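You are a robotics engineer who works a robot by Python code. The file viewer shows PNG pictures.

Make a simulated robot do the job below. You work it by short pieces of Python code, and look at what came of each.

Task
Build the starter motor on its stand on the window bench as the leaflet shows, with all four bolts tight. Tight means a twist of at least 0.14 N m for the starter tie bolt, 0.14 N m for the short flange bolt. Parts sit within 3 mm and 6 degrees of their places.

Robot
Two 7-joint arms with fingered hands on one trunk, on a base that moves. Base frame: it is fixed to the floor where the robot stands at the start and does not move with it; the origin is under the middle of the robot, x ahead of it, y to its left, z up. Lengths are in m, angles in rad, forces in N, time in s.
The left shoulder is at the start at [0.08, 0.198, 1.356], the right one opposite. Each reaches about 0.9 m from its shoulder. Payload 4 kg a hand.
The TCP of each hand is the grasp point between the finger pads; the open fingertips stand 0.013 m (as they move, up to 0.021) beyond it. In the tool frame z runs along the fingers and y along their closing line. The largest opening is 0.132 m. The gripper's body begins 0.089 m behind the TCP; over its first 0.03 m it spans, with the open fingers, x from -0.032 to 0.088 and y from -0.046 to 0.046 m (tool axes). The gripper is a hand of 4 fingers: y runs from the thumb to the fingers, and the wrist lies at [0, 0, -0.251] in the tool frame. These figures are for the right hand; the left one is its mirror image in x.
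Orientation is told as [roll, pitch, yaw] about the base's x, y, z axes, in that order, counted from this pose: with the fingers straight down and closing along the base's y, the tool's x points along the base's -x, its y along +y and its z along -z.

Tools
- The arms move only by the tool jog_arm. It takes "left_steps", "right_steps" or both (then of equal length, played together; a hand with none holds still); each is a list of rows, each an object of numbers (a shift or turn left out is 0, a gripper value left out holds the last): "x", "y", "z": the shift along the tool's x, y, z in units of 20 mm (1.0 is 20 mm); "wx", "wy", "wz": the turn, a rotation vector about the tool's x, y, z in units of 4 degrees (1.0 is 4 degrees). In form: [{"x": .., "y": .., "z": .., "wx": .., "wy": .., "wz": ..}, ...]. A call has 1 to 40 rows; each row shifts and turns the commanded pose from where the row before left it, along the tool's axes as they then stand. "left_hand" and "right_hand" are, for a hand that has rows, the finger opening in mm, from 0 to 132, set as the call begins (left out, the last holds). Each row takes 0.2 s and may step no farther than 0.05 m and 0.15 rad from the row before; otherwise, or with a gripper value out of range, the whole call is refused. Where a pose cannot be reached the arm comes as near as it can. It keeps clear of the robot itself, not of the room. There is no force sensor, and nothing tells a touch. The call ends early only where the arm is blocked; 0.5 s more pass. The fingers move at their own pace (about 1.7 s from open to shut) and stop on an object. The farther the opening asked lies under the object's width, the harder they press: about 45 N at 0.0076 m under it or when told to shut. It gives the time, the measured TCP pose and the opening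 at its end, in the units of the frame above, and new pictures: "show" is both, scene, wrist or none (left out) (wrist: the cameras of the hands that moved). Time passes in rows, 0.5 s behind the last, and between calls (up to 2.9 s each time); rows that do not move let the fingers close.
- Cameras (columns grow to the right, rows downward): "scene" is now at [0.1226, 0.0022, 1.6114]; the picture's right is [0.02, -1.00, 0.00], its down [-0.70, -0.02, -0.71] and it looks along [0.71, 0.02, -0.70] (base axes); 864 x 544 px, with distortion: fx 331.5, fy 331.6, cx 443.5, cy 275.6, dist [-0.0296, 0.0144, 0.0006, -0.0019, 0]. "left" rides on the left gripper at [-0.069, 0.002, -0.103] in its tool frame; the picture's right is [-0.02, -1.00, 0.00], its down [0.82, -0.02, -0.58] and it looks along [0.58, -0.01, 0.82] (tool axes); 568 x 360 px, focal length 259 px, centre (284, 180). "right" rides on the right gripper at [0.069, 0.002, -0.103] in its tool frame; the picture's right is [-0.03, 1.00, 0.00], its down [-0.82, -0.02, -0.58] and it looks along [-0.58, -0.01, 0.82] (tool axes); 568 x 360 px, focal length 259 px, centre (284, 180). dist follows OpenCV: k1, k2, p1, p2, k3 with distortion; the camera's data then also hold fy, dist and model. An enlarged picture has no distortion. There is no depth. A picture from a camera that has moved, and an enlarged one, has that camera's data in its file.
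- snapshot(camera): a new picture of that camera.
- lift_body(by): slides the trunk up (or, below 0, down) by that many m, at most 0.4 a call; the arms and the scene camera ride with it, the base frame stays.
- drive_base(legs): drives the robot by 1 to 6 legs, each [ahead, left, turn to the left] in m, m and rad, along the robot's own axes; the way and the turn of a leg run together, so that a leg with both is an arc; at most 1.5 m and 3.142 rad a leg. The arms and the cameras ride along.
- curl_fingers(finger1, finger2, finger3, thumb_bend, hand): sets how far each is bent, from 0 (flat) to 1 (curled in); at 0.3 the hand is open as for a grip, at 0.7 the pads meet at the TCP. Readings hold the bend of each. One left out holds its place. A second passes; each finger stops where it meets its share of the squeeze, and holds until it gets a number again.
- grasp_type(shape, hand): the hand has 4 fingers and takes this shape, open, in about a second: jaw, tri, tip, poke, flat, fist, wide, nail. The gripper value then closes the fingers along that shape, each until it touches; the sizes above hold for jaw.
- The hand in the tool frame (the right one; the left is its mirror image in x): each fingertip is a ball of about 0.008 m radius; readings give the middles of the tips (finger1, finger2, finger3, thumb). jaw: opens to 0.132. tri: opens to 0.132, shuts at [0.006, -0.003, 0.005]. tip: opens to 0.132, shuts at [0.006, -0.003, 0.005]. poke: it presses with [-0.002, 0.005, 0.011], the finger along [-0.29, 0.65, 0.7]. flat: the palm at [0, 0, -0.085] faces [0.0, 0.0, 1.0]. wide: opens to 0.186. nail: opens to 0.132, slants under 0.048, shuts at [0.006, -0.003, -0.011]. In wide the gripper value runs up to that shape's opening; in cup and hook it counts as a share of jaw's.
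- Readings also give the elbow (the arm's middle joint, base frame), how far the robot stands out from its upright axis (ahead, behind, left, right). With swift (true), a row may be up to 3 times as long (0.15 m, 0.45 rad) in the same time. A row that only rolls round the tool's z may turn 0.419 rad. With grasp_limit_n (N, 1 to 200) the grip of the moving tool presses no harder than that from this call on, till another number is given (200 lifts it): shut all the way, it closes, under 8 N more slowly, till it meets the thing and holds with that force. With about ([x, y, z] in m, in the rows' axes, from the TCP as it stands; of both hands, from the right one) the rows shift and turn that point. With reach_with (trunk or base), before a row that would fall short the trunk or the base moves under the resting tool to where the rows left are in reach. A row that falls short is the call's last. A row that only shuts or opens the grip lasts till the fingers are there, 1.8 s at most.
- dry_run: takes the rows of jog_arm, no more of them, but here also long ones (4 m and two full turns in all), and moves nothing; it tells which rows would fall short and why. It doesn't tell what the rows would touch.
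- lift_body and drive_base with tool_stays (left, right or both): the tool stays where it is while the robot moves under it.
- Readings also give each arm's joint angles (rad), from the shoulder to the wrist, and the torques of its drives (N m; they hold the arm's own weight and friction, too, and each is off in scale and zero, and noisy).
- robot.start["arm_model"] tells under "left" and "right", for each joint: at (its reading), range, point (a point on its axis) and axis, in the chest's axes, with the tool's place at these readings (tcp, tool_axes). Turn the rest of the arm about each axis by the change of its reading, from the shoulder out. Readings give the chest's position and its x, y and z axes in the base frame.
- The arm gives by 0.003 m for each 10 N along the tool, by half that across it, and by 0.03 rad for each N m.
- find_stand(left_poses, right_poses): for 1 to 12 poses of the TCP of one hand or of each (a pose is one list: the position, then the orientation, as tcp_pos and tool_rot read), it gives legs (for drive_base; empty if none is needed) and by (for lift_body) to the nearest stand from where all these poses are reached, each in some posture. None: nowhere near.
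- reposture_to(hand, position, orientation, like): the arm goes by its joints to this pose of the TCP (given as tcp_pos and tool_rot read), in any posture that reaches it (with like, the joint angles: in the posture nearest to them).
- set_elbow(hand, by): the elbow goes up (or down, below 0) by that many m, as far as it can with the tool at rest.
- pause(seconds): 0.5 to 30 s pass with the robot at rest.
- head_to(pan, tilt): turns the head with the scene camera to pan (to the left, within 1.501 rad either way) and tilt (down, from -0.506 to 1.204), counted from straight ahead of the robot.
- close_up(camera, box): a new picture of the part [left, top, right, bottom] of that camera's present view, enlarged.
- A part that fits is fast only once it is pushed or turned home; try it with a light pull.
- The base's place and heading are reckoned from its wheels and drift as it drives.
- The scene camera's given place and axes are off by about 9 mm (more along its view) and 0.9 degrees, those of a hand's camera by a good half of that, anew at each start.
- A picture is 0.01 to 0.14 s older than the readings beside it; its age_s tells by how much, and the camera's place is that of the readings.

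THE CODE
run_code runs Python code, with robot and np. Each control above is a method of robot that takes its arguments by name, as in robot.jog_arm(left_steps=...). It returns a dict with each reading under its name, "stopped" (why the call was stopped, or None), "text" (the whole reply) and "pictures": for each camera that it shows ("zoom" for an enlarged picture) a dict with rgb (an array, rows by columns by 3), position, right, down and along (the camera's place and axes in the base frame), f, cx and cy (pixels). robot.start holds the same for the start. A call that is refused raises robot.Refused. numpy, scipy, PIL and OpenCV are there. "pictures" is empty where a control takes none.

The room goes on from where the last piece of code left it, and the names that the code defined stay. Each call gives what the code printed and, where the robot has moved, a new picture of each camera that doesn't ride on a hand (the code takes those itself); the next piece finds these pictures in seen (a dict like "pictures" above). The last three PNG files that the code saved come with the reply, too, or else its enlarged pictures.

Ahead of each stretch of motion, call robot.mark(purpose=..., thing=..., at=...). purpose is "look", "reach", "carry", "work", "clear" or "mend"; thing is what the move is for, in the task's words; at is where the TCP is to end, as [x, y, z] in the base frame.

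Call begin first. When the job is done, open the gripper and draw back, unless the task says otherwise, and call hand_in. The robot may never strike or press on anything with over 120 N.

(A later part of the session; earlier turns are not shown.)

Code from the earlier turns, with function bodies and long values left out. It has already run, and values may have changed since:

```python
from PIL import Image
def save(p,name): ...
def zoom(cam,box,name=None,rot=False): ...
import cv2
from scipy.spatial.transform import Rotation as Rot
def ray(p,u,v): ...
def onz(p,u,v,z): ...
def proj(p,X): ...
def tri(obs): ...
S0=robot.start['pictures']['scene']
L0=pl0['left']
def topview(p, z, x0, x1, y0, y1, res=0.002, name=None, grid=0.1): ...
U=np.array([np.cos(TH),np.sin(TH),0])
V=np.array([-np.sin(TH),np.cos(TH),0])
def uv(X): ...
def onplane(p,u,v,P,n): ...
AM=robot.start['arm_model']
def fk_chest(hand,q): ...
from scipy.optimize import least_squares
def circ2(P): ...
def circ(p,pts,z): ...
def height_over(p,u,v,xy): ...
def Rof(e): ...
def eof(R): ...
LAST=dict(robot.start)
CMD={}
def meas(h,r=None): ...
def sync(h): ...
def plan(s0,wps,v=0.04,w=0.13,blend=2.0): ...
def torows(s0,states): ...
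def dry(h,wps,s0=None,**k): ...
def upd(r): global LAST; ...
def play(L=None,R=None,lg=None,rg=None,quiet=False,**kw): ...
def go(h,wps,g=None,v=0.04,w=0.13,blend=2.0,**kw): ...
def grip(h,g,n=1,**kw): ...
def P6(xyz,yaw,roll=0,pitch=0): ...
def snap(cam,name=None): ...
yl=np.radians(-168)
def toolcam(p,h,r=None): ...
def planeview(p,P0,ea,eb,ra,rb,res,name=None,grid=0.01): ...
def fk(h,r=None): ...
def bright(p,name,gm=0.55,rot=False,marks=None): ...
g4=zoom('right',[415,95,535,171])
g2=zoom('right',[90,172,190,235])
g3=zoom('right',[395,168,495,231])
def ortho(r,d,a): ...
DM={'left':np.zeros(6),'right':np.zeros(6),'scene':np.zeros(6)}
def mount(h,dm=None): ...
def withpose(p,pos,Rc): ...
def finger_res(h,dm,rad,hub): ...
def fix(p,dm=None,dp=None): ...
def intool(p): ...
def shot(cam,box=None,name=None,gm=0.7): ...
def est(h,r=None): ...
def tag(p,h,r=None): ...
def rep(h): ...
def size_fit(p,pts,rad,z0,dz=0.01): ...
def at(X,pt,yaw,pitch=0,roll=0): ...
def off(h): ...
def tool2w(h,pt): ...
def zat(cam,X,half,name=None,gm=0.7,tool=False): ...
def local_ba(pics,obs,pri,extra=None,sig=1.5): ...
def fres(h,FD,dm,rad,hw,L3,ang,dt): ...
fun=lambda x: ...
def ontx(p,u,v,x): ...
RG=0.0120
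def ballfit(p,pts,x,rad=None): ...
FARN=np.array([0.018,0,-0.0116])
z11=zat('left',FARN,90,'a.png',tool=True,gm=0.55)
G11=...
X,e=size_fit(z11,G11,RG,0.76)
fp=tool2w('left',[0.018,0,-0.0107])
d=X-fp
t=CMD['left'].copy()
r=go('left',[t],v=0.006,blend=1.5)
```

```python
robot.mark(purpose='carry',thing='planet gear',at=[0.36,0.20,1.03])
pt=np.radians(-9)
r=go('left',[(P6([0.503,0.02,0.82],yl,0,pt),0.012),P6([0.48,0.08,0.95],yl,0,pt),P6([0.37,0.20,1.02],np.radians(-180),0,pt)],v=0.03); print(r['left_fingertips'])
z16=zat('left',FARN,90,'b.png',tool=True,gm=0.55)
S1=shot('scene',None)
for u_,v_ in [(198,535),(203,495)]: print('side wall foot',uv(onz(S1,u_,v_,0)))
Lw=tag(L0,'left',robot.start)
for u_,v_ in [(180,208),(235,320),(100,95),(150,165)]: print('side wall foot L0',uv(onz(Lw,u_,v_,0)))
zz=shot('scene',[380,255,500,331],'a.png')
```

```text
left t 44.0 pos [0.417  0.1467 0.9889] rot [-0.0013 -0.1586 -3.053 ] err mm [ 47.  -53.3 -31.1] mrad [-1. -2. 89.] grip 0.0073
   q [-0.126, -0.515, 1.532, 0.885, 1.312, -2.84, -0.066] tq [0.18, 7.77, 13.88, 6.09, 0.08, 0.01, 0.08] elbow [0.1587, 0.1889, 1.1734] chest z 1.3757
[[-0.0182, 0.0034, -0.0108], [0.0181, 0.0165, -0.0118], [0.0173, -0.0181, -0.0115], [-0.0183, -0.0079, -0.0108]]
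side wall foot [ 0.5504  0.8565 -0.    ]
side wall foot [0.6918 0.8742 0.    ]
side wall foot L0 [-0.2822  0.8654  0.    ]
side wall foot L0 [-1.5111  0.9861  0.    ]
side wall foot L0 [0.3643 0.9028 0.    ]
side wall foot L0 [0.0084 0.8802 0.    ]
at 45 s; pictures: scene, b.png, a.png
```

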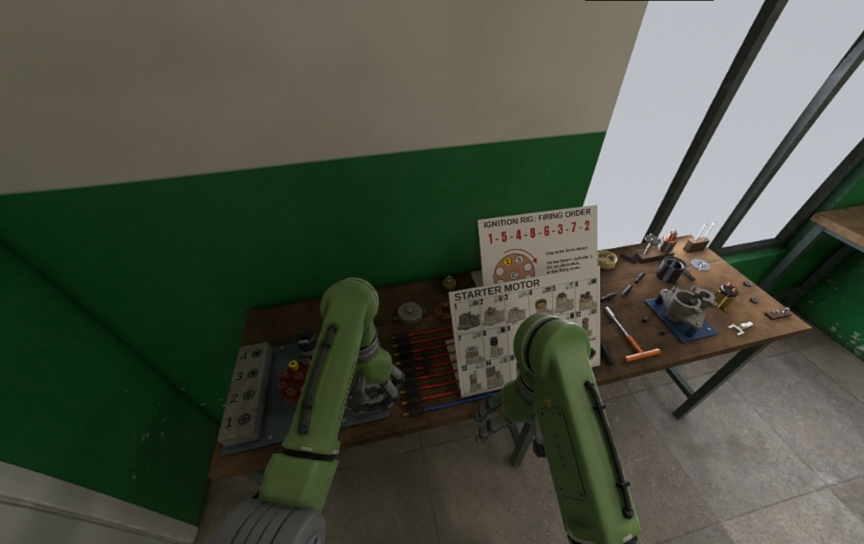

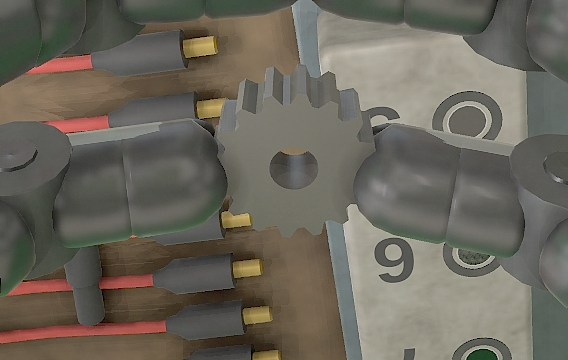

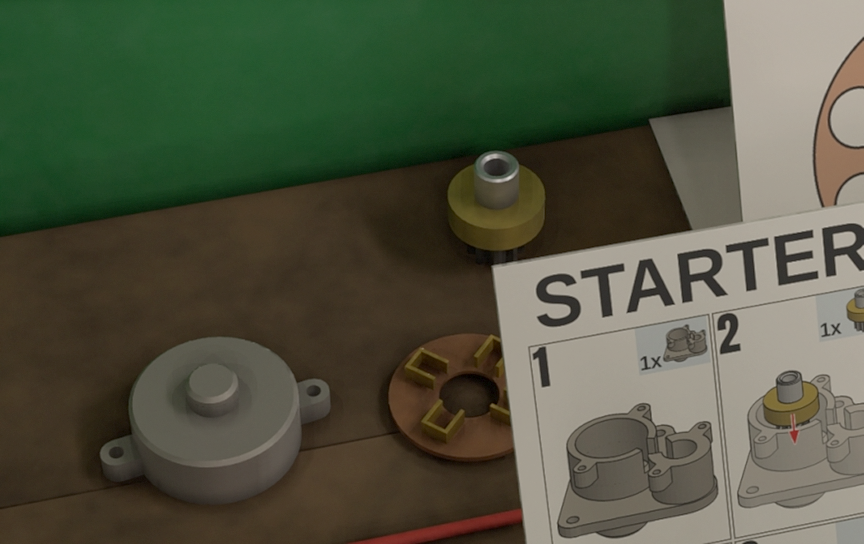

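```python
print(r['text']); print([k for k in r.keys()])
d=robot.dry_run(left_steps=[dict(x=0.0)]); print(d['text'], d.keys())
d=robot.dry_run(left_steps=[dict(z=-1.5)]*5); print(d['text'], {k:v for k,v in d.items() if k not in('text','pictures')})
```

```text
t: 44.0
left_tcp_pos: [0.4179, 0.1463, 0.9893]
left_tool_rot: [-0.001, -0.16, -3.053]
left_grip_width: 0.0073
left_shape: nail
left_bend: [0.76, 0.71, 0.7, 0.61]
left_fingertips: [[-0.0182, 0.0034, -0.0108], [0.0181, 0.0165, -0.0118], [0.0173, -0.0181, -0.0115], [-0.0183, -0.0079, -0.0108]]
left_joint angles: [-0.126, -0.515, 1.532, 0.885, 1.312, -2.84, -0.066]
left_joint torques: [0.18, 7.77, 13.88, 6.09, 0.08, 0.01, 0.08]
left_elbow: [0.1587, 0.1889, 1.1734]
left hand out of reach, approached as far as the arm can: row 14 (row 14: joint 3, 6 at its end (1 is at the shoulder); short by 0.018 m and 0.017 rad)
right_tcp_pos: [0.3656, -0.1336, 1.01]
right_tool_rot: [0.0, 0.002, 0.0]
right_grip_width: 0.1319
right_shape: jaw
right_bend: [0.3, 0.3, 0.3, 0.3]
right_fingertips: [[0.0184, 0.074, 0.0045], [-0.0182, 0.0739, 0.0049], [-0.0183, -0.0741, 0.0059], [0.0185, -0.0741, 0.0053]]
right_joint angles: [-0.222, -0.855, 1.508, 1.396, 1.885, 2.82, 0.536]
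right_joint torques: [-1.22, 2.82, 10.85, 5.34, 0.06, 0.06, 0.0]
right_elbow: [0.0848, -0.198, 1.1556]
left joints allow a turn about the tool's z of: [2.967, -2.967]
trunk travel left (down, up): [-0.765, 0.075]
robot x, y, heading: [-0.0045, -0.0027, 0.001]
stands out: [0.512, 0.275, 0.275, 0.29]
chest position: [0.0011, 0.0, 1.3757]
chest axes: [[1.0, 0.0, -0.0014], [0.0, 1.0, 0.0], [0.0014, 0.0, 1.0]]
head pan, tilt: [0.023, 0.775]
['stopped', 'text', 't', 'left_tcp_pos', 'left_tool_rot', 'left_grip_width', 'left_shape', 'left_bend', 'left_fingertips', 'left_joint angles', 'left_joint torques', 'left_elbow', 'left hand out of reach, approached as far as the arm can', 'right_tcp_pos', 'right_tool_rot', 'right_grip_width', 'right_shape', 'right_bend', 'right_fingertips', 'right_joint angles', 'right_joint torques', 'right_elbow', "left joints allow a turn about the tool's z of", 'trunk travel left (down, up)', 'robot x, y, heading', 'stands out', 'chest position', 'chest axes', 'head pan, tilt', 'pictures']
every row is in reach
left fingertips at the last pose, as now bent (base frame): [[0.402, 0.142, 1.003], [0.438, 0.133, 0.998], [0.435, 0.167, 0.998], [0.4, 0.154, 1.003]] dict_keys(['stopped', 'text', 'every row is in reach', 'left fingertips at the last pose, as now bent (base frame)', 'pictures'])
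left hand would fall short: row 1, 2, 3, 4, 5 (row 1: joint 3, 6 at its end (1 is at the shoulder); short by 0.008 m and 0.0 rad; no clear posture reaches the last pose from here; it does with the base -0.141 m ahead and 0.141 to the left; it does with the tool turned by [0.052, -0.524, 0.0] rad about the base axes; with reach_with the robot looks for a place from which the rows are in reach)
left fingertips at the last pose, as now bent (base frame): [[0.425, 0.144, 1.151], [0.461, 0.135, 1.147], [0.458, 0.169, 1.147], [0.424, 0.155, 1.151]] {'stopped': None, 'left hand would fall short': 'row 1, 2, 3, 4, 5 (row 1: joint 3, 6 at its end (1 is at the shoulder); short by 0.008 m and 0.0 rad; no clear posture reaches the last pose from here; it does with the base -0.141 m ahead and 0.141 to the left; it does with the tool turned by [0.052, -0.524, 0.0] rad about the base axes; with reach_with the robot looks for a place from which the rows are in reach)', 'left fingertips at the last pose, as now bent (base frame)': [[0.425, 0.144, 1.151], [0.461, 0.135, 1.147], [0.458, 0.169, 1.147], [0.424, 0.155, 1.151]]}
at 47 s; pictures: scene
```

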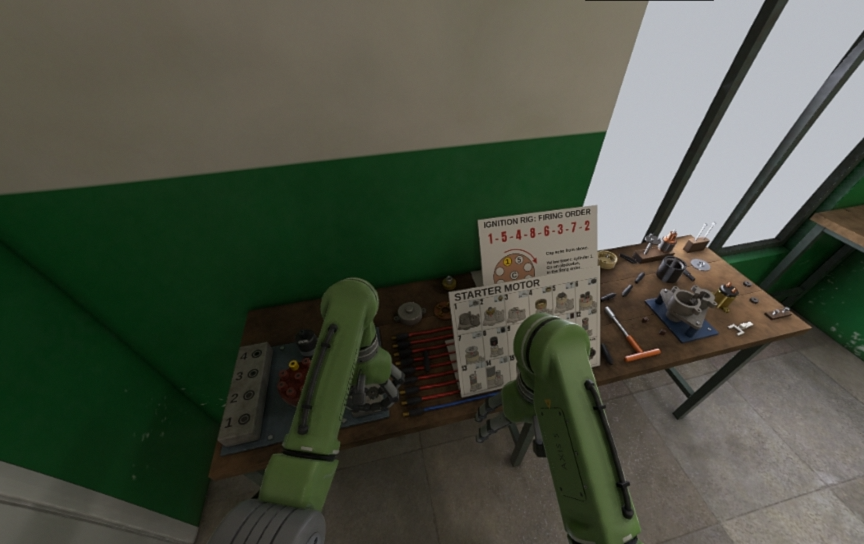

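```python
class Short(Exception): pass
def check(L=None,R=None,say=False):
    a={}
    for h,s in (('left',L),('right',R)):
        if s is None: continue
        if len(s)>40: s=s[np.unique(np.linspace(0,len(s)-1,40).round().astype(int))]
        a[h+'_steps']=torows(CMD[h],s)
    if len(a)==2:
        n=max(len(v) for v in a.values())
        for k in a: a[k]=a[k]+[dict(x=0.0)]*(n-len(a[k]))
    d=robot.dry_run(**a)
    ok='every row is in reach' in d['text'] and 'fall short' not in d['text']
    if say or not ok: print(d['text'][:700])
    return ok
def play(L=None,R=None,lg=None,rg=None,quiet=False,nocheck=False,**kw):
    sts={h:s for h,s in (('left',L),('right',R)) if s is not None}
    n=max(len(s) for s in sts.values())
    for h in sts: sts[h]=np.vstack([sts[h]]+[sts[h][-1:]]*(n-len(sts[h])))
    if not nocheck and any(np.abs(s-CMD[h]).max()>1e-6 for h,s in sts.items()):
        if not check(sts.get('left'),sts.get('right')): raise Short('not moved')
    i=0
    while i<n:
        a={}
        for h,s in sts.items():
            a[h+'_steps']=torows(CMD[h],s[i:i+40])
            g=lg if h=='left' else rg
            if g is not None and i==0: a[h+'_hand']=float(g)
        r=upd(robot.jog_arm(**a,**kw))
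        for h,s in sts.items(): CMD[h]=s[i:i+40][-1].copy()
        odd=[l for l in r['text'].split('\n') if 'out of reach' in l or 'block' in l or 'back' in l or 'stop' in l]
        if r.get('stopped') or odd:
            print('!!',odd)
            for h in sts: rep(h); sync(h)
            raise Short('call ended early')
        i+=40
    if not quiet:
        for h in sts: rep(h)
    return r
def sync(h):
    m=est(h)
    if h in CMD: m[5]+=2*np.pi*np.round((CMD[h][5]-m[5])/(2*np.pi))
    CMD[h]=m
sync('left'); sync('right')
# planar arm model
def armgeo(h):
    m=AM[h]; P=np.array(m['point']); a=np.array(m['axis'][1]); e=np.cross([0,0,1],a); e/=np.linalg.norm(e)
    if e[0]<0: e=-e
    Q=np.c_[(P-P[1])@e,P[:,2]-P[1,2]]
    ang=lambda d: np.arctan2(d[1],d[0])
    a5=np.array(m['axis'][4]); a5=a5*np.sign(a5@e)
    return dict(l=[np.linalg.norm(Q[2]-Q[1]),np.linalg.norm(Q[3]-Q[2]),np.linalg.norm(Q[5]-Q[3])],a=[ang(Q[2]-Q[1]),ang(Q[3]-Q[2]),ang(Q[5]-Q[3])],a5=np.arctan2(a5[2],a5@e),q=m['at'][1:4],lat=(P-P[1])@a)
GEO={h:armgeo(h) for h in ('left','right')}; print(GEO)
def reach(h,pose,base=None,cz=None):
    """forearm pitches (deg) with which the pose is reached from base (x,y,heading), chest height cz"""
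    base=LAST['robot x, y, heading'] if base is None else base; cz=LAST['chest position'][2] if cz is None else cz
    g=GEO[h]; c,s=np.cos(base[2]),np.sin(base[2]); sy=0.1975 if h=='left' else -0.1975
    S=np.array([base[0]+0.0805*c-sy*s,base[1]+0.0805*s+sy*c,cz])
    z=Rof(pose[3:])[:,2]; W=np.asarray(pose[:3])-0.2514*z; d=W-S; r=np.hypot(d[0],d[1]); e=np.array([d[0]/r,d[1]/r,0])
    az=(np.arctan2(d[1],d[0])-base[2]+np.pi)%(2*np.pi)-np.pi
    ok=[]
    for ph in np.radians(np.arange(-80,81,1.)):
        E=np.array([r,d[2]])-g['l'][2]*np.array([np.cos(ph),np.sin(ph)]); D=np.linalg.norm(E)
        cb=(D*D-g['l'][0]**2-g['l'][1]**2)/(2*g['l'][0]*g['l'][1])
        if abs(cb)>1: continue
        for sg in (1,-1):
            b=sg*np.arccos(cb); a1=np.arctan2(E[1],E[0])-np.arctan2(g['l'][1]*np.sin(b),g['l'][0]+g['l'][1]*np.cos(b))
            wrap=lambda x:(x+np.pi)%(2*np.pi)-np.pi
            q2=g['q'][0]+wrap(a1-g['a'][0]); q3=g['q'][1]+b-(g['a'][1]-g['a'][0]); q4=g['q'][2]+wrap(ph-a1-b-(g['a'][2]-g['a'][1]))
            p5=ph+g['a5']-g['a'][2]; f=e*np.cos(p5)+np.array([0,0,np.sin(p5)]); bend=np.degrees(np.arccos(f@z))
            if -1.13<q2<2.14 and -0.43<q3<1.64 and 0.06<q4<2.54 and 8<bend<117: ok.append(round(np.degrees(ph))); break
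    return (round(np.degrees(az)),round(r,3),(min(ok),max(ok)) if ok else None)
def xy(u,v,z=None): 
    P=U*u+V*v
    return P[:2] if z is None else np.r_[P[:2],z]
print(reach('left',est('left')),reach('right',est('right')))
NEARR=np.array([0.018,0,0.005]); FARR=np.array([-0.018,0,0.005])
pin=onz(zz,496,165,0.816); print('pinion top',pin,uv(pin))
for u_,v_,hd in [(0.24,0.10,30),(0.22,0.10,30),(0.2,0.1,35),(0.28,0.08,15)]:
    b=np.r_[xy(u_,v_),np.radians(hd)]
    print(u_,v_,hd,[reach('right',at(xy(0.915,-0.24,z),NEARR,np.radians(5),np.radians(-18)),b,1.356) for z in (0.81,0.9,1.05)])
```

```text
{'left': {'l': [np.float64(0.16792265083527508), np.float64(0.1717464746633954), np.float64(0.307313536547384)], 'a': [np.float64(-2.359047484049248), np.float64(-0.5318664773756517), np.float64(0.27178928578144934)], 'a5': np.float64(0.3893613095860506), 'q': [-0.78889, 1.61548, 1.13254], 'lat': array([-0.    ,  0.    ,  0.0001, -0.    ,  0.    , -0.    , -0.0001])}, 'right': {'l': [np.float64(0.16796550194232643), np.float64(0.1718355898635267), np.float64(0.30720041642188606)], 'a': [np.float64(-2.4859749466995478), np.float64(-0.637684398609387), np.float64(0.37318476775378473)], 'a5': np.float64(0.49053479408202644), 'q': [-0.91612, 1.63642, 1.33989], 'lat': array([-0.,  0., -0., -0., -0.,  0., -0.])}}
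(-7, np.float64(0.383), (10, 11)) (13, np.float64(0.296), (18, 20))
pinion top [0.9432 0.0011 0.816 ] [ 0.9111 -0.2439  0.816 ]
0.24 0.1 30 [(-33, np.float64(0.511), (-22, -5)), (-33, np.float64(0.511), (-10, 11)), (-33, np.float64(0.511), (8, 33))]
0.22 0.1 30 [(-32, np.float64(0.53), (-23, -8)), (-32, np.float64(0.53), (-11, 8)), (-32, np.float64(0.53), (7, 30))]
0.2 0.1 35 [(-38, np.float64(0.539), (-24, -10)), (-38, np.float64(0.539), (-11, 7)), (-38, np.float64(0.539), (6, 29))]
0.28 0.08 15 [(-13, np.float64(0.506), (-22, -5)), (-13, np.float64(0.506), (-10, 12)), (-13, np.float64(0.506), (8, 34))]
at 47 s; pictures: none, as the robot has not moved
```

```python
def leg(frm,to):
    th=(to[2]-frm[2]+np.pi)%(2*np.pi)-np.pi; c,s=np.cos(frm[2]),np.sin(frm[2]); D=np.array([[c,s],[-s,c]])@(np.asarray(to[:2])-frm[:2])
    if abs(th)>1e-4:
        a,b=np.sin(th)/th,(1-np.cos(th))/th; D=np.linalg.solve([[a,-b],[b,a]],D)
    return [float(D[0]),float(D[1]),float(th)]
def drive(poses,**k):
    cur=np.array(LAST['robot x, y, heading'],float); legs=[]
    for p in poses: legs.append(leg(cur,p)); cur=np.array(p)
    r=upd(robot.drive_base(legs=legs,**k)); print(legs,'->',r['robot x, y, heading'],uv(r['robot x, y, heading'][:2]),r['stopped'])
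    for h in ('left','right'): sync(h)
    return r
robot.mark(purpose='reach',thing='drive pinion',at=[0.96,0.0,0.81])
r=drive([np.r_[xy(0.24,0.10),np.radians(30)]])
r=upd(robot.head_to(pan=-0.75,tilt=0.85))
S2=shot('scene',None)
zz=zat('scene',xy(0.75,-0.35,0.78),170,'a.png')
z17=zat('left',FARN,90,'b.png',tool=True,gm=0.55)
```

```text
[[0.24781937972314316, 0.10269486315815472, 0.5225987755982988]] -> [0.2122, 0.1587, 0.535] [0.2461 0.0982] None
at 53 s; pictures: scene, a.png, b.png
```

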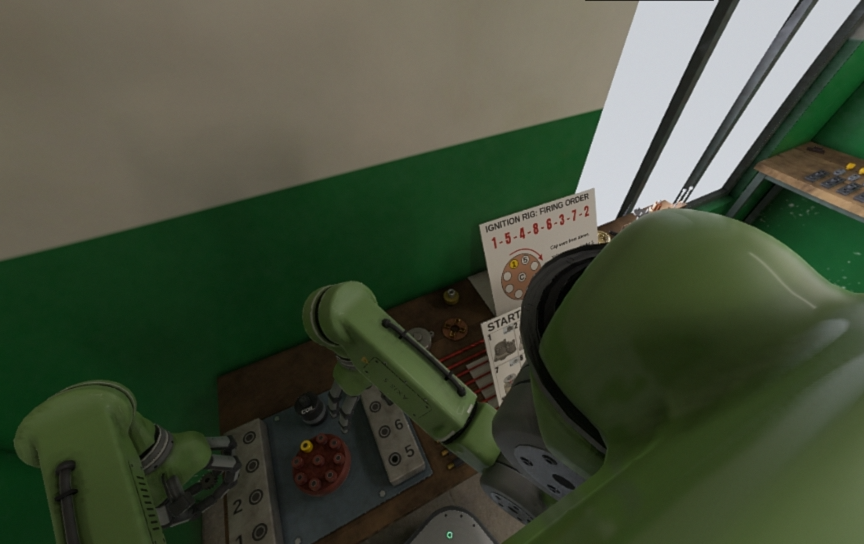

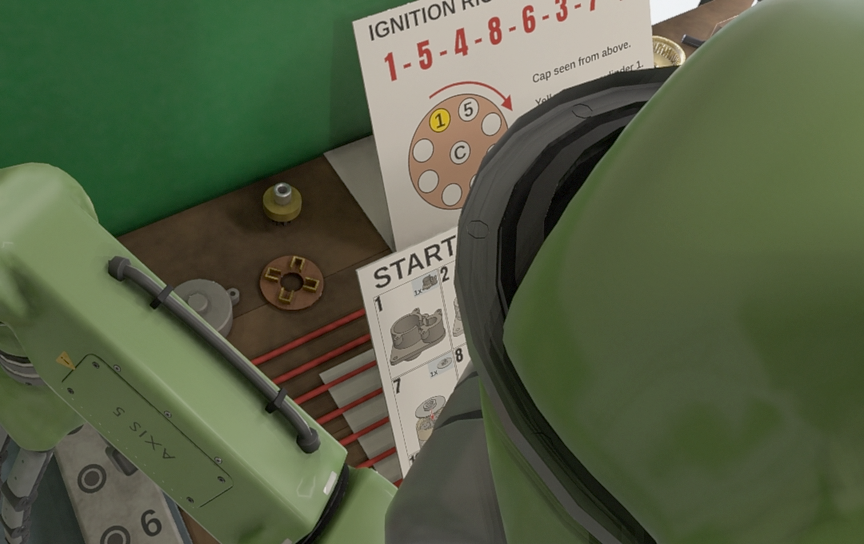

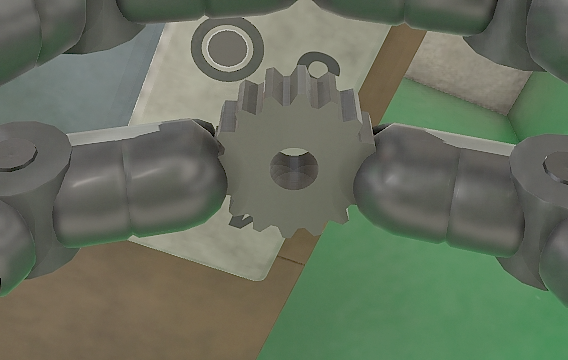

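```python
zp=zat('scene',pin,30,'a.png')
print('pinion',onz(zz,283,189,0.816),uv(onz(zz,283,189,0.816)))
S0t=tag(S0,'scene',robot.start)
print('tri pin',tri([(zz,283,189),(S1,449.2,278.0)]))
c=tri([(zz,357,270),(S1,448.7,291.8)]); print('leaflet corner',c,uv(c[0]))
print('wall foot',uv(onz(zz,322,152,0.76)),uv(onz(zz,130,232,0.76)))
R2=shot('right',None,'r.png')
```

```text
pinion [0.9456 0.0049 0.816 ] [ 0.9145 -0.2408  0.816 ]
tri pin (array([0.9591, 0.0011, 0.7995]), [0.0008, 0.0008])
leaflet corner (array([0.6891, 0.0018, 1.0198]), [0.0002, 0.0002]) [ 0.666  -0.1772  1.0198]
wall foot [ 0.9866 -0.341   0.76  ] [ 0.9797 -0.0561  0.76  ]
at 56 s; pictures: a.png, r.png
```

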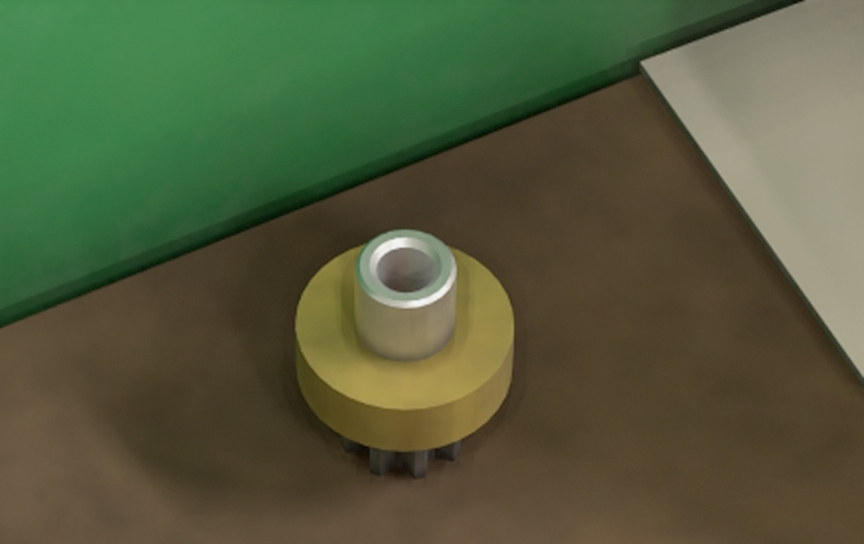

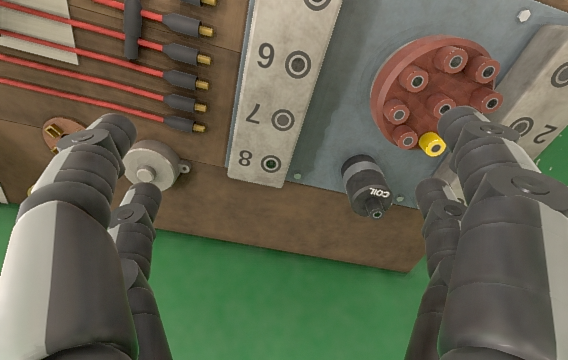

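```python
yp=np.radians(10); pp=np.radians(-18)
Pn=np.array([0.950,0.003,0.816])
robot.mark(purpose='reach',thing='drive pinion',at=list(at(Pn-[0,0,0.006],NEARR,yp,pp)[:3]))
w=[at(xy(0.84,-0.10,0.99),NEARR,np.radians(15),np.radians(-14)),at(Pn+[-0.012,0,0.085],NEARR,yp,pp)]
r=go('right',w,g=44,v=0.035); print(r['right_fingertips'])
R3=shot('right',None,'r.png'); zp1=zat('right',Pn-[0,0,0.02],55,'a.png')
k1=shot('right',[130,90,250,166]); k4=shot('right',[320,90,440,166]); k3=shot('right',[150,165,250,228]); k2=shot('right',[315,165,415,228]); KT=r['right_fingertips']
```

```text
right t 60.6 pos [0.9506 0.0037 0.9137] rot [ 0.0026 -0.3194  0.1708] err mm [-2.7 -2.   2.4] mrad [ 3. -5. -4.] grip 0.0439
   q [0.634, 0.241, 0.578, 0.963, 2.676, 1.775, 0.761] tq [-0.58, 13.73, 12.62, 5.46, 0.05, -0.06, 0.02] elbow [0.5671, 0.0166, 1.128] chest z 1.3758
[[0.0185, 0.0296, 0.0054], [-0.0179, 0.0298, 0.0055], [-0.0184, -0.03, 0.0056], [0.0189, -0.03, 0.0058]]
at 62 s; pictures: scene, r.png, a.png
```

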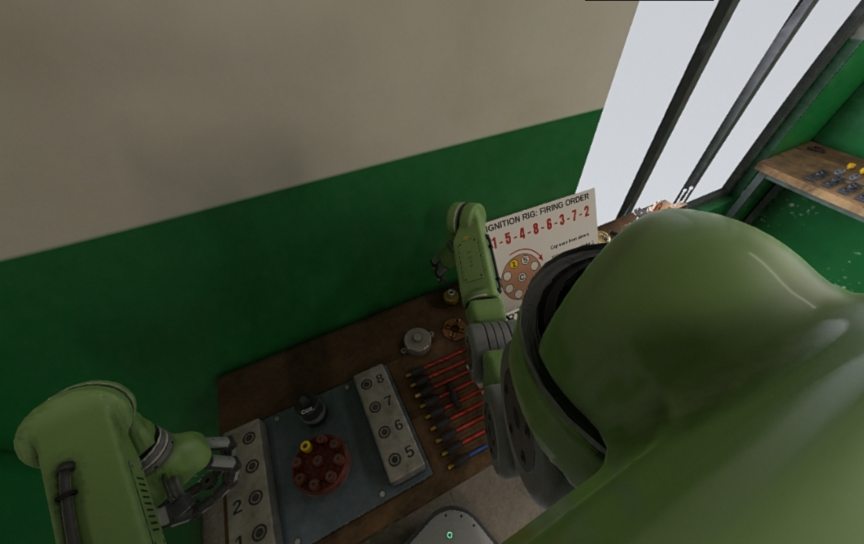

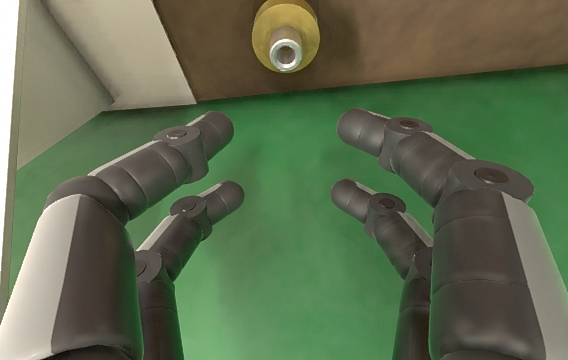

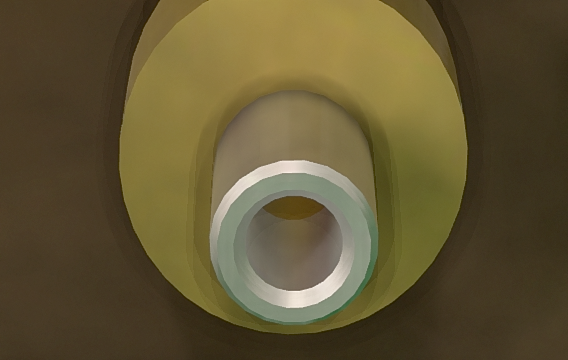

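```python
bright(k4,'a.png',0.55);bright(k3,'b.png',0.55);bright(k2,'c.png',0.55)
```

```text
at 62 s; pictures: a.png, b.png, c.png
```

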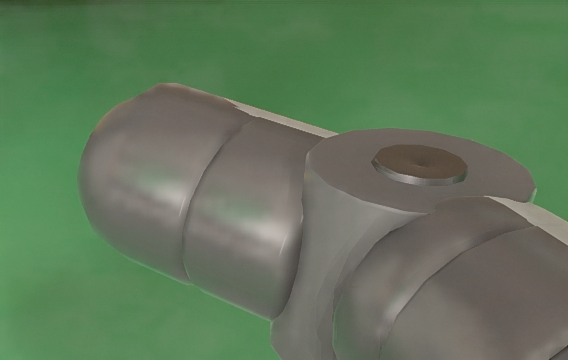

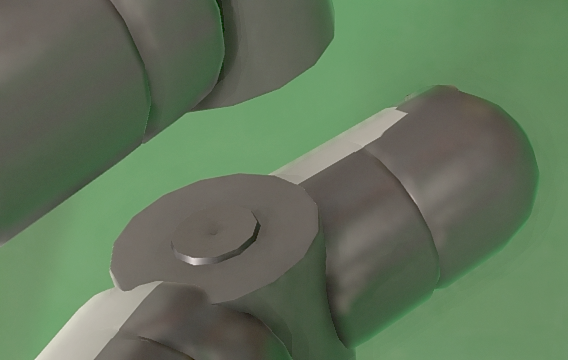

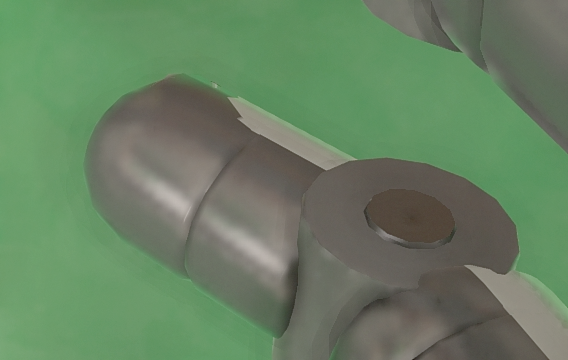

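```python
FDR=[(k4,0.018,1,(0.030,0.0053),[(125,101),(93,128),(79,165),(82,205),(105,238),(135,259)],(422,162),0),
     (k2,-0.018,1,(0.030,0.0053),[(130,93),(102,115),(86,150),(88,188),(105,218),(135,243)],(411,218),0),
     (k3,-0.018,-1,(0.030,0.0053),[(480,97),(514,118),(534,150),(539,185),(527,220),(500,248)],(214,232),0),
     (g4,0.018,1,(0.074,0.005),[(235,50),(185,57),(140,80),(113,115),(105,155),(112,185)],(362,160),1),
     (g3,-0.018,1,(0.074,0.005),[(255,58),(205,57),(160,70),(125,97),(112,135),(114,165)],(333,240),1),
     (g2,-0.018,-1,(0.074,0.005),[(255,68),(295,59),(345,63),(385,86),(406,118),(409,155)],(199,239),1)]
fun=lambda x: np.r_[fres('right',FDR,x[:6],x[6],x[7],x[8],x[9:11],x[11:].reshape(-1,3)),x[:3]/0.004,x[3:6]/0.006,(x[6]-0.008)/0.0001,(x[7]-0.0081)/0.0002,(x[8]-0.02096)/0.0002]
s=least_squares(fun,np.r_[DM['right'],0.008,0.0081,0.021,0.8,-0.2,np.zeros(18)],x_scale=0.001)
print(s.x[:9]*1000,np.degrees(s.x[9:11]),s.cost); print(np.sqrt(np.diag(np.linalg.inv(s.jac.T@s.jac)))[:6]*1000); print(np.round(s.x[11:].reshape(-1,3)*1000,1).tolist())
DM['right']=s.x[:6].copy()
from scipy.ndimage import map_coordinates, gaussian_filter
def cpts(c,r,n=(0,0,1),a=None):
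    a=np.linspace(0,2*np.pi,120,endpoint=False) if a is None else a
    n=np.array(n,float); n/=np.linalg.norm(n); e1=np.array([1.,0,0])-n*n[0]; e1/=np.linalg.norm(e1); e2=np.cross(n,e1)
    return np.asarray(c)+r*(np.cos(a)[:,None]*e1+np.sin(a)[:,None]*e2)
def snap_edges(p,P2,N2,win):
    im=gaussian_filter(np.asarray(p['rgb']).astype(float)**0.7,(0.8,0.8,0)); H,W=im.shape[:2]
    ts=np.arange(-win,win+0.01,0.5); out=[];keep=[]
    for i,(q,nn) in enumerate(zip(P2,N2)):
        pts=q+ts[:,None]*nn
        if pts[:,0].min()<1 or pts[:,1].min()<1 or pts[:,0].max()>W-2 or pts[:,1].max()>H-2: continue
        pr=np.stack([map_coordinates(im[...,c],[pts[:,1],pts[:,0]],order=1) for c in range(3)],-1)
        g=np.linalg.norm(np.gradient(pr,axis=0),axis=1)*(1-0.3*(ts/win)**2); k=int(np.argmax(g))
        if 0<k<len(ts)-1 and g[k]>0.15:
            d=0.5*(g[k-1]-g[k+1])/(g[k-1]-2*g[k]+g[k+1]-1e-9); out.append(q+(ts[k]+0.5*d)*nn); keep.append(i)
    return np.array(out),np.array(keep,int)
def edge(p,pts,z,win=4,arc=None):
    """from a few clicked points of a level circle, gives many edge points (pixels)"""
    c,r,_=circ(p,pts,z); a=np.linspace(0,2*np.pi,150,endpoint=False)
    if arc:
        A=np.array([np.arctan2(*(onz(p,u,v,z)[:2]-c)[::-1]) for u,v in pts]); d=np.abs((a[:,None]-A+np.pi)%(2*np.pi)-np.pi).min(1); a=a[d<np.radians(arc)]
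    for w_ in (win,min(win,2.5)):
        C=np.r_[c,z]; P2=proj(p,cpts(C,r,a=a)); N2=proj(p,cpts(C,r*1.01,a=a))-P2; N2/=np.linalg.norm(N2,axis=1)[:,None]
        E,_=snap_edges(p,P2,N2,w_); W3=np.array([onz(p,u,v,z)[:2] for u,v in E]); px=np.linalg.norm(proj(p,C+[0.001,0,0])-proj(p,C))/0.001
        s=least_squares(lambda x:(np.linalg.norm(W3-x[:2],axis=1)-x[2])*px,np.r_[c,r],loss='cauchy',f_scale=0.7,x_scale=0.001); c,r=s.x[:2],s.x[2]
    return E[np.abs(s.fun)<1.5]
def overlay(p,name,circles=(),pts=None,gm=0.65,lines=(),up=1):
    im=np.ascontiguousarray((255*(np.asarray(p['rgb'])/255.)**gm).astype(np.uint8))
    if up!=1: im=cv2.resize(im,None,fx=up,fy=up,interpolation=cv2.INTER_CUBIC)
    F=lambda q:np.round(((np.asarray(q)+0.5)*up-0.5)*16).astype(np.int32)
    cols=[(255,0,0),(0,255,0),(0,160,255),(255,0,255),(255,255,0),(0,255,255)]
    for i,cc in enumerate(circles):
        for q in proj(p,cpts(*cc))[::2]: cv2.circle(im,tuple(int(t) for t in F(q)),10,cols[i%6],-1,cv2.LINE_AA,4)
    for i,l in enumerate(lines): cv2.polylines(im,[F(proj(p,np.array(l)))],False,cols[i%6],1,cv2.LINE_AA,4)
    if pts is not None:
        for q in pts: cv2.circle(im,tuple(int(t) for t in F(q)),12,(255,255,0),-1,cv2.LINE_AA,4)
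    Image.fromarray(im).save(name)
zp1=fix(zp1)
Eg1=edge(zp1,[(120,160),(150,255),(215,320),(380,315),(445,240),(467,150),(440,50),(150,50)],0.796,arc=20)
Eh1=edge(zp1,[(247,243),(295,196),(342,243),(295,291)],0.816)
print(circ(zp1,Eg1,0.796),circ(zp1,Eh1,0.816),len(Eg1),len(Eh1))
Egs=edge(zp,[(296,328),(325,385),(405,409),(485,383),(514,326),(485,268),(325,268)],0.796,arc=20); print(circ(zp,Egs,0.796))
overlay(zp1,'a.png',pts=np.r_[Eg1,Eh1])
```

```text
[-4.3934 -1.1511  4.8844  4.4435 -1.2042 -0.1674  8.0845  7.9342 21.356 ] [40.9748 -9.5531] 16.401494644401133
[0.55   0.6677 0.5318 3.9296 4.9766 2.9986]
[[0.2, 0.2, 0.1], [0.0, -0.3, -0.1], [-0.0, -0.2, -0.0], [-0.2, 0.3, 0.1], [-0.6, -0.3, -0.1], [-0.5, 0.3, -0.0]]
(array([0.9494, 0.0044]), np.float64(0.02419651041259271), np.float64(4.834423776414398e-05)) (array([0.9489, 0.0042]), np.float64(0.006340621169937134), np.float64(2.9993865364242428e-05)) 116 150
(array([0.9457, 0.0056]), np.float64(0.02399441253658838), np.float64(0.0001101288845220201))
at 62 s; pictures: a.png
```

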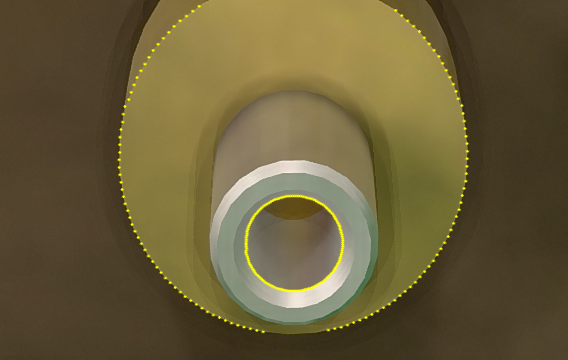

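```python
Pn=np.array([0.9487,0.0043,0.8175]); o=off('right')*[1,1,1,0,0,0]
r=upd(robot.set_elbow(hand='right',by=0.06)); rep('right')
r=go('right',[at(Pn+[0,0,0.02],NEARR,yp,pp)-o],v=0.02)
def forearm_gap(h,X):
    q=LAST[h+'_joint angles']; m=est(h); W=m[:3]-0.2514*Rof(m[3:])[:,2]; E=np.array(LAST[h+'_elbow']); d=W-E
    hh=np.hypot(d[0],d[1]); p5=np.arctan2(d[2],hh)+np.radians(6.7); f=np.r_[d[:2]/hh*np.cos(p5),np.sin(p5)]
    w=np.asarray(X)-W; return np.linalg.norm(w-f*(w@f)),np.degrees(np.arctan2(d[2],hh))
print(forearm_gap('right',[0.689,0.002,1.02]))
zp2=zat('right',Pn-[0,0,0.01],100,'a.png')
```

```text
right t 65.3 pos [0.9513 0.0035 0.9139] rot [ 0.0027 -0.3194  0.1708] err mm [-2.1 -2.2  2.6] mrad [ 3. -5. -4.] grip 0.0439
   q [0.634, 0.244, 0.576, 0.962, 2.676, 1.775, 0.761] tq [-0.76, 13.73, 12.39, 5.36, 0.11, -0.14, -0.01] elbow [0.5714, 0.018, 1.1236] chest z 1.3758
right t 67.2 pos [0.966  0.0067 0.8462] rot [ 0.0028 -0.315   0.1722] err mm [-0.7 -2.4  0.8] mrad [ 3. -1. -2.] grip 0.0439
   q [0.625, 0.38, 0.377, 0.813, 2.789, 1.501, 0.866] tq [-0.22, 14.37, 11.96, 5.84, 0.14, -0.22, 0.01] elbow [0.5868, 0.019, 1.1236] chest z 1.3758
(np.float64(0.0674499583339284), np.float64(-7.203814146161615))
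at 68 s; pictures: scene, a.png
```

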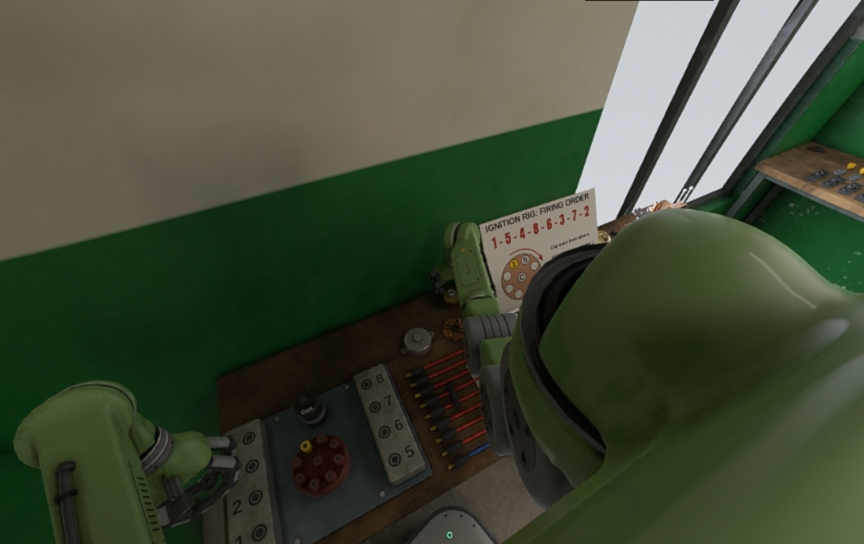

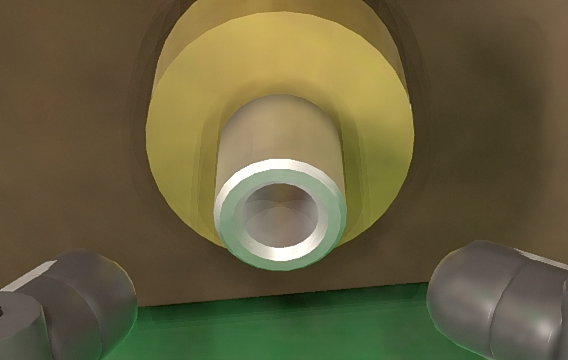

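```python
def fkw(h,q,r=None,base=None,cz=None):
    r=r or LAST; T=fk_chest(h,q)
    if base is None: C=np.array(r['chest axes']).T; c=np.array(r['chest position'],float)
    else: C=Rot.from_euler('z',base[2]).as_matrix(); c=np.r_[base[:2],r['chest position'][2]]
    if cz is not None: c[2]=cz
    return C@T[:3,3]+c, C@T[:3,:3]
def fpitch(h,q): g=GEO[h]; return g['a'][2]+sum(q[1:4])-sum(g['q'])
def ik(h,pose,ph,q0=None,**k):
    q0=np.array(LAST[h+'_joint angles'] if q0 is None else q0,float); Rt=Rof(pose[3:])
    def f(q):
        p,R=fkw(h,q,**k); return np.r_[(p-pose[:3])*5,Rot.from_matrix(R@Rt.T).as_rotvec(),fpitch(h,q)-np.radians(ph)]
    s=least_squares(f,q0,max_nfev=60); return s.x,s.cost
print(np.degrees(fpitch('right',LAST['right_joint angles'])))
for yw in (-15,0,10,25):
    for ph in (-8,-12,-18):
        q,c=ik('right',at(Pn-[0,0,0.0055],NEARR,np.radians(yw),pp),ph); print(yw,ph,np.round(q,2),round(c,6))
Eg2=edge(zp2,[(146,140),(170,60),(280,12),(390,60),(413,135),(385,210),(175,210)],0.7975,arc=20); print(circ(zp2,Eg2,0.7975),circ(zp1,Eg1,0.7975))
```

```text
-6.703905988656147
-15 -8 [ 0.57  0.55 -0.03  1.02  2.64  1.47  1.39] 0.0
-15 -12 [0.57 0.39 0.4  0.69 2.67 1.38 1.43] 0.0
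-15 -18 [0.57 0.33 0.68 0.37 2.71 1.26 1.48] 0.0
0 -8 [0.6  0.52 0.02 1.   2.74 1.46 1.08] 0.0
0 -12 [0.6  0.37 0.42 0.69 2.77 1.37 1.12] 0.0
0 -18 [0.6  0.32 0.69 0.36 2.82 1.24 1.16] 0.0
10 -8 [ 0.62  0.56 -0.04  1.03  2.8   1.47  0.87] 0.0
10 -12 [0.62 0.39 0.39 0.7  2.83 1.39 0.9 ] 0.0
10 -18 [0.62 0.33 0.67 0.37 2.88 1.26 0.93] 0.0
25 -8 [ 0.65  0.66 -0.21  1.09  2.87  1.51  0.56] 3.5e-05
25 -12 [0.65 0.45 0.31 0.72 2.9  1.43 0.57] 0.0
25 -18 [0.65 0.38 0.61 0.38 2.96 1.31 0.6 ] 0.0
(array([0.9497, 0.0037]), np.float64(0.0240265304310718), np.float64(5.8815527985062075e-05)) (array([0.9487, 0.0043]), np.float64(0.024006091753444016), np.float64(4.796378435265631e-05))
at 68 s; pictures: none, as the robot has not moved
```

```python
yp=np.radians(-3); Pn=np.array([0.9497,0.0037,0.8175]); o=off('right')*[1,1,1,0,0,0]
r=go('right',[at(Pn+[0,0,0.006],NEARR,yp,pp)-o],v=0.01,w=0.08)
print(forearm_gap('right',[0.689,0.002,1.02]))
if forearm_gap('right',[0.689,0.002,1.02])[0]<0.072:
    r=upd(robot.set_elbow(hand='right',by=0.04)); print([l for l in r['text'].split('\n') if 'elbow' in l]); rep('right')
    print(forearm_gap('right',[0.689,0.002,1.02]))
zp3=zat('right',Pn-[0,0,0.005],100,'a.png')
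```

```text
right t 71.0 pos [0.9641 0.0025 0.8344] rot [ 0.0051 -0.3153 -0.0575] err mm [-1.9 -2.8  1.3] mrad [ 5. -1. -5.] grip 0.0439
   q [0.6, 0.382, 0.346, 0.817, 2.728, 1.456, 1.148] tq [-1.33, 14.25, 11.75, 5.45, -0.09, -0.18, 0.01] elbow [0.5774, 0.0265, 1.1171] chest z 1.3758
(np.float64(0.060377914109163516), np.float64(-8.045648794751916))
['left_elbow: [0.2481, 0.404, 1.175]', 'right_elbow: [0.5774, 0.0265, 1.1171]']
right t 72.0 pos [0.9632 0.0025 0.8335] rot [ 0.0049 -0.3143 -0.056 ] err mm [-2.8 -2.7  0.5] mrad [ 5. -0. -4.] grip 0.0439
   q [0.6, 0.38, 0.346, 0.817, 2.728, 1.456, 1.147] tq [-1.0, 14.41, 12.13, 5.82, 0.02, -0.16, 0.01] elbow [0.5774, 0.0265, 1.1171] chest z 1.3758
(np.float64(0.06012791006414751), np.float64(-8.202442185409684))
at 72 s; pictures: scene, a.png
```

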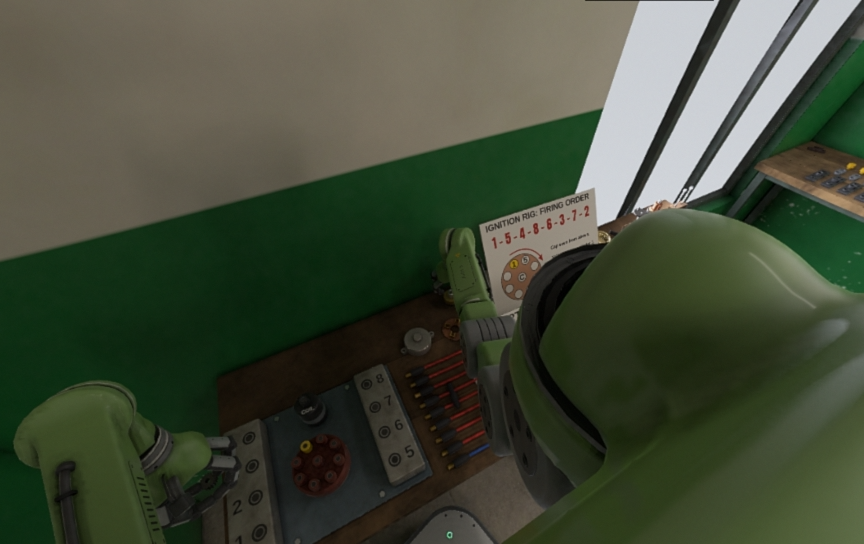

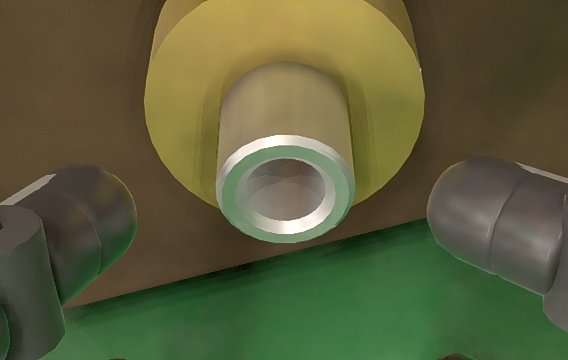

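```python
Eg3=edge(zp3,[(145,105),(160,35),(400,20),(425,105),(400,168),(365,198),(172,172),(205,203)],0.7975,arc=15)
c,r_,e=circ(zp3,Eg3,0.7975); print(c,r_,e)
Eh3=edge(zp3,[(246,188),(285,158),(325,188),(285,220)],0.816); print(circ(zp3,Eh3,0.816))
d=np.r_[c,0.8175-0.006]-tool2w('right',NEARR); print(d)
t=CMD['right'].copy(); t[:3]+=d
r=go('right',[t],v=0.006,blend=1.5); print(tool2w('right',NEARR),forearm_gap('right',[0.689,0.002,1.02]))
zp4=zat('right',NEARR,100,'a.png',tool=True)
r=grip('right',0,grasp_limit_n=15); print(r['right_fingertips'])
zp5=zat('right',NEARR,100,'b.png',tool=True)
```

```text
[0.9487 0.0039] 0.023943533378520548 5.99657762063265e-05
(array([0.9489, 0.0037]), np.float64(0.0063048698960261875), np.float64(5.706230368316821e-05))
[ 0.0011  0.0004 -0.0117]
right t 75.6 pos [0.9655 0.0041 0.8228] rot [ 0.0055 -0.315  -0.0563] err mm [-1.5 -1.6  1.4] mrad [ 6. -1. -4.] grip 0.0439
   q [0.597, 0.41, 0.309, 0.785, 2.747, 1.405, 1.169] tq [-1.17, 13.77, 11.87, 5.57, 0.04, -0.23, 0.03] elbow [0.5886, 0.0236, 1.1184] chest z 1.3758
[0.95   0.005  0.8125] (np.float64(0.05779382596999438), np.float64(-10.69740307752002))
right t 78.0 pos [0.965  0.0042 0.8226] rot [ 0.0054 -0.3151 -0.0558] err mm [-2.  -1.5  1.2] mrad [ 5. -1. -3.] grip 0.0112
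   q [0.597, 0.408, 0.309, 0.787, 2.747, 1.405, 1.168] tq [-0.7, 14.34, 11.87, 5.5, 0.03, -0.23, 0.04] elbow [0.5886, 0.0236, 1.1184] chest z 1.3758
[[0.0175, 0.0166, 0.0058], [-0.0174, 0.0065, 0.0056], [-0.018, -0.0079, 0.005], [0.0181, -0.0195, 0.006]]
at 78 s; pictures: scene, a.png, b.png
```

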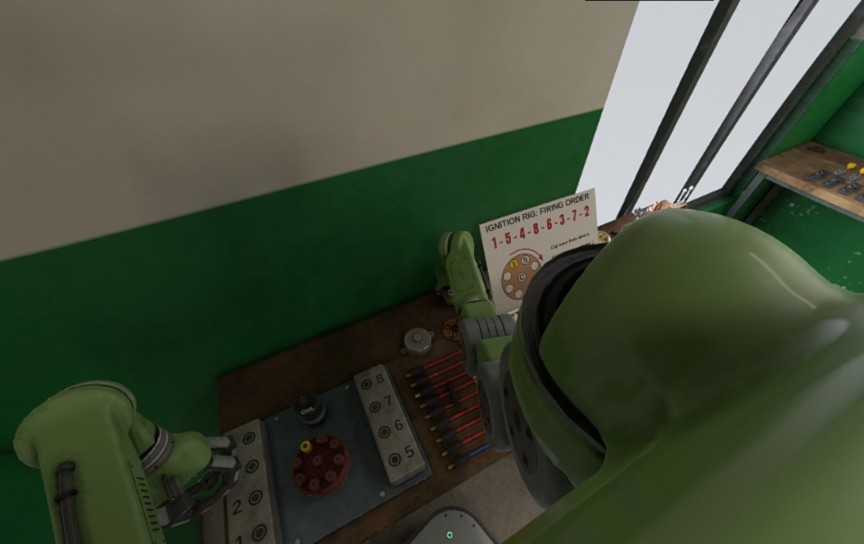

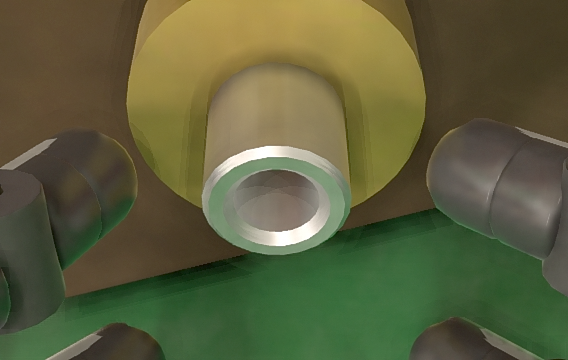

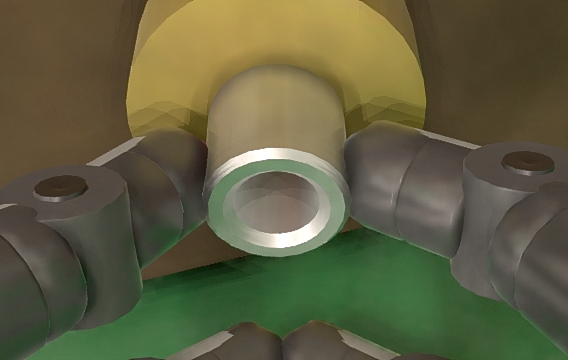

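```python
robot.mark(purpose='carry',thing='drive pinion',at=[0.66,0.15,1.08])
t=CMD['right'].copy()
r=go('right',[(t+[0,0,0.012,0,0,0],0.005),t+[-0.005,0.004,0.05,0,0,0]],v=0.015); print(r['right_fingertips'])
zp6=zat('right',NEARR,100,'b.png',tool=True)
```

```text
right t 80.5 pos [0.9594 0.0093 0.8719] rot [ 0.0052 -0.3154 -0.0559] err mm [-2.6 -0.4  0.5] mrad [ 5. -1. -3.] grip 0.0111
   q [0.588, 0.307, 0.45, 0.911, 2.663, 1.613, 1.098] tq [-0.72, 15.38, 13.59, 6.62, -0.02, -0.29, 0.04] elbow [0.5724, 0.0268, 1.1206] chest z 1.376
[[0.0179, 0.0149, 0.0051], [-0.0172, 0.0039, 0.0043], [-0.0177, -0.0061, 0.0039], [0.0196, -0.016, 0.0046]]
at 81 s; pictures: scene, b.png
```

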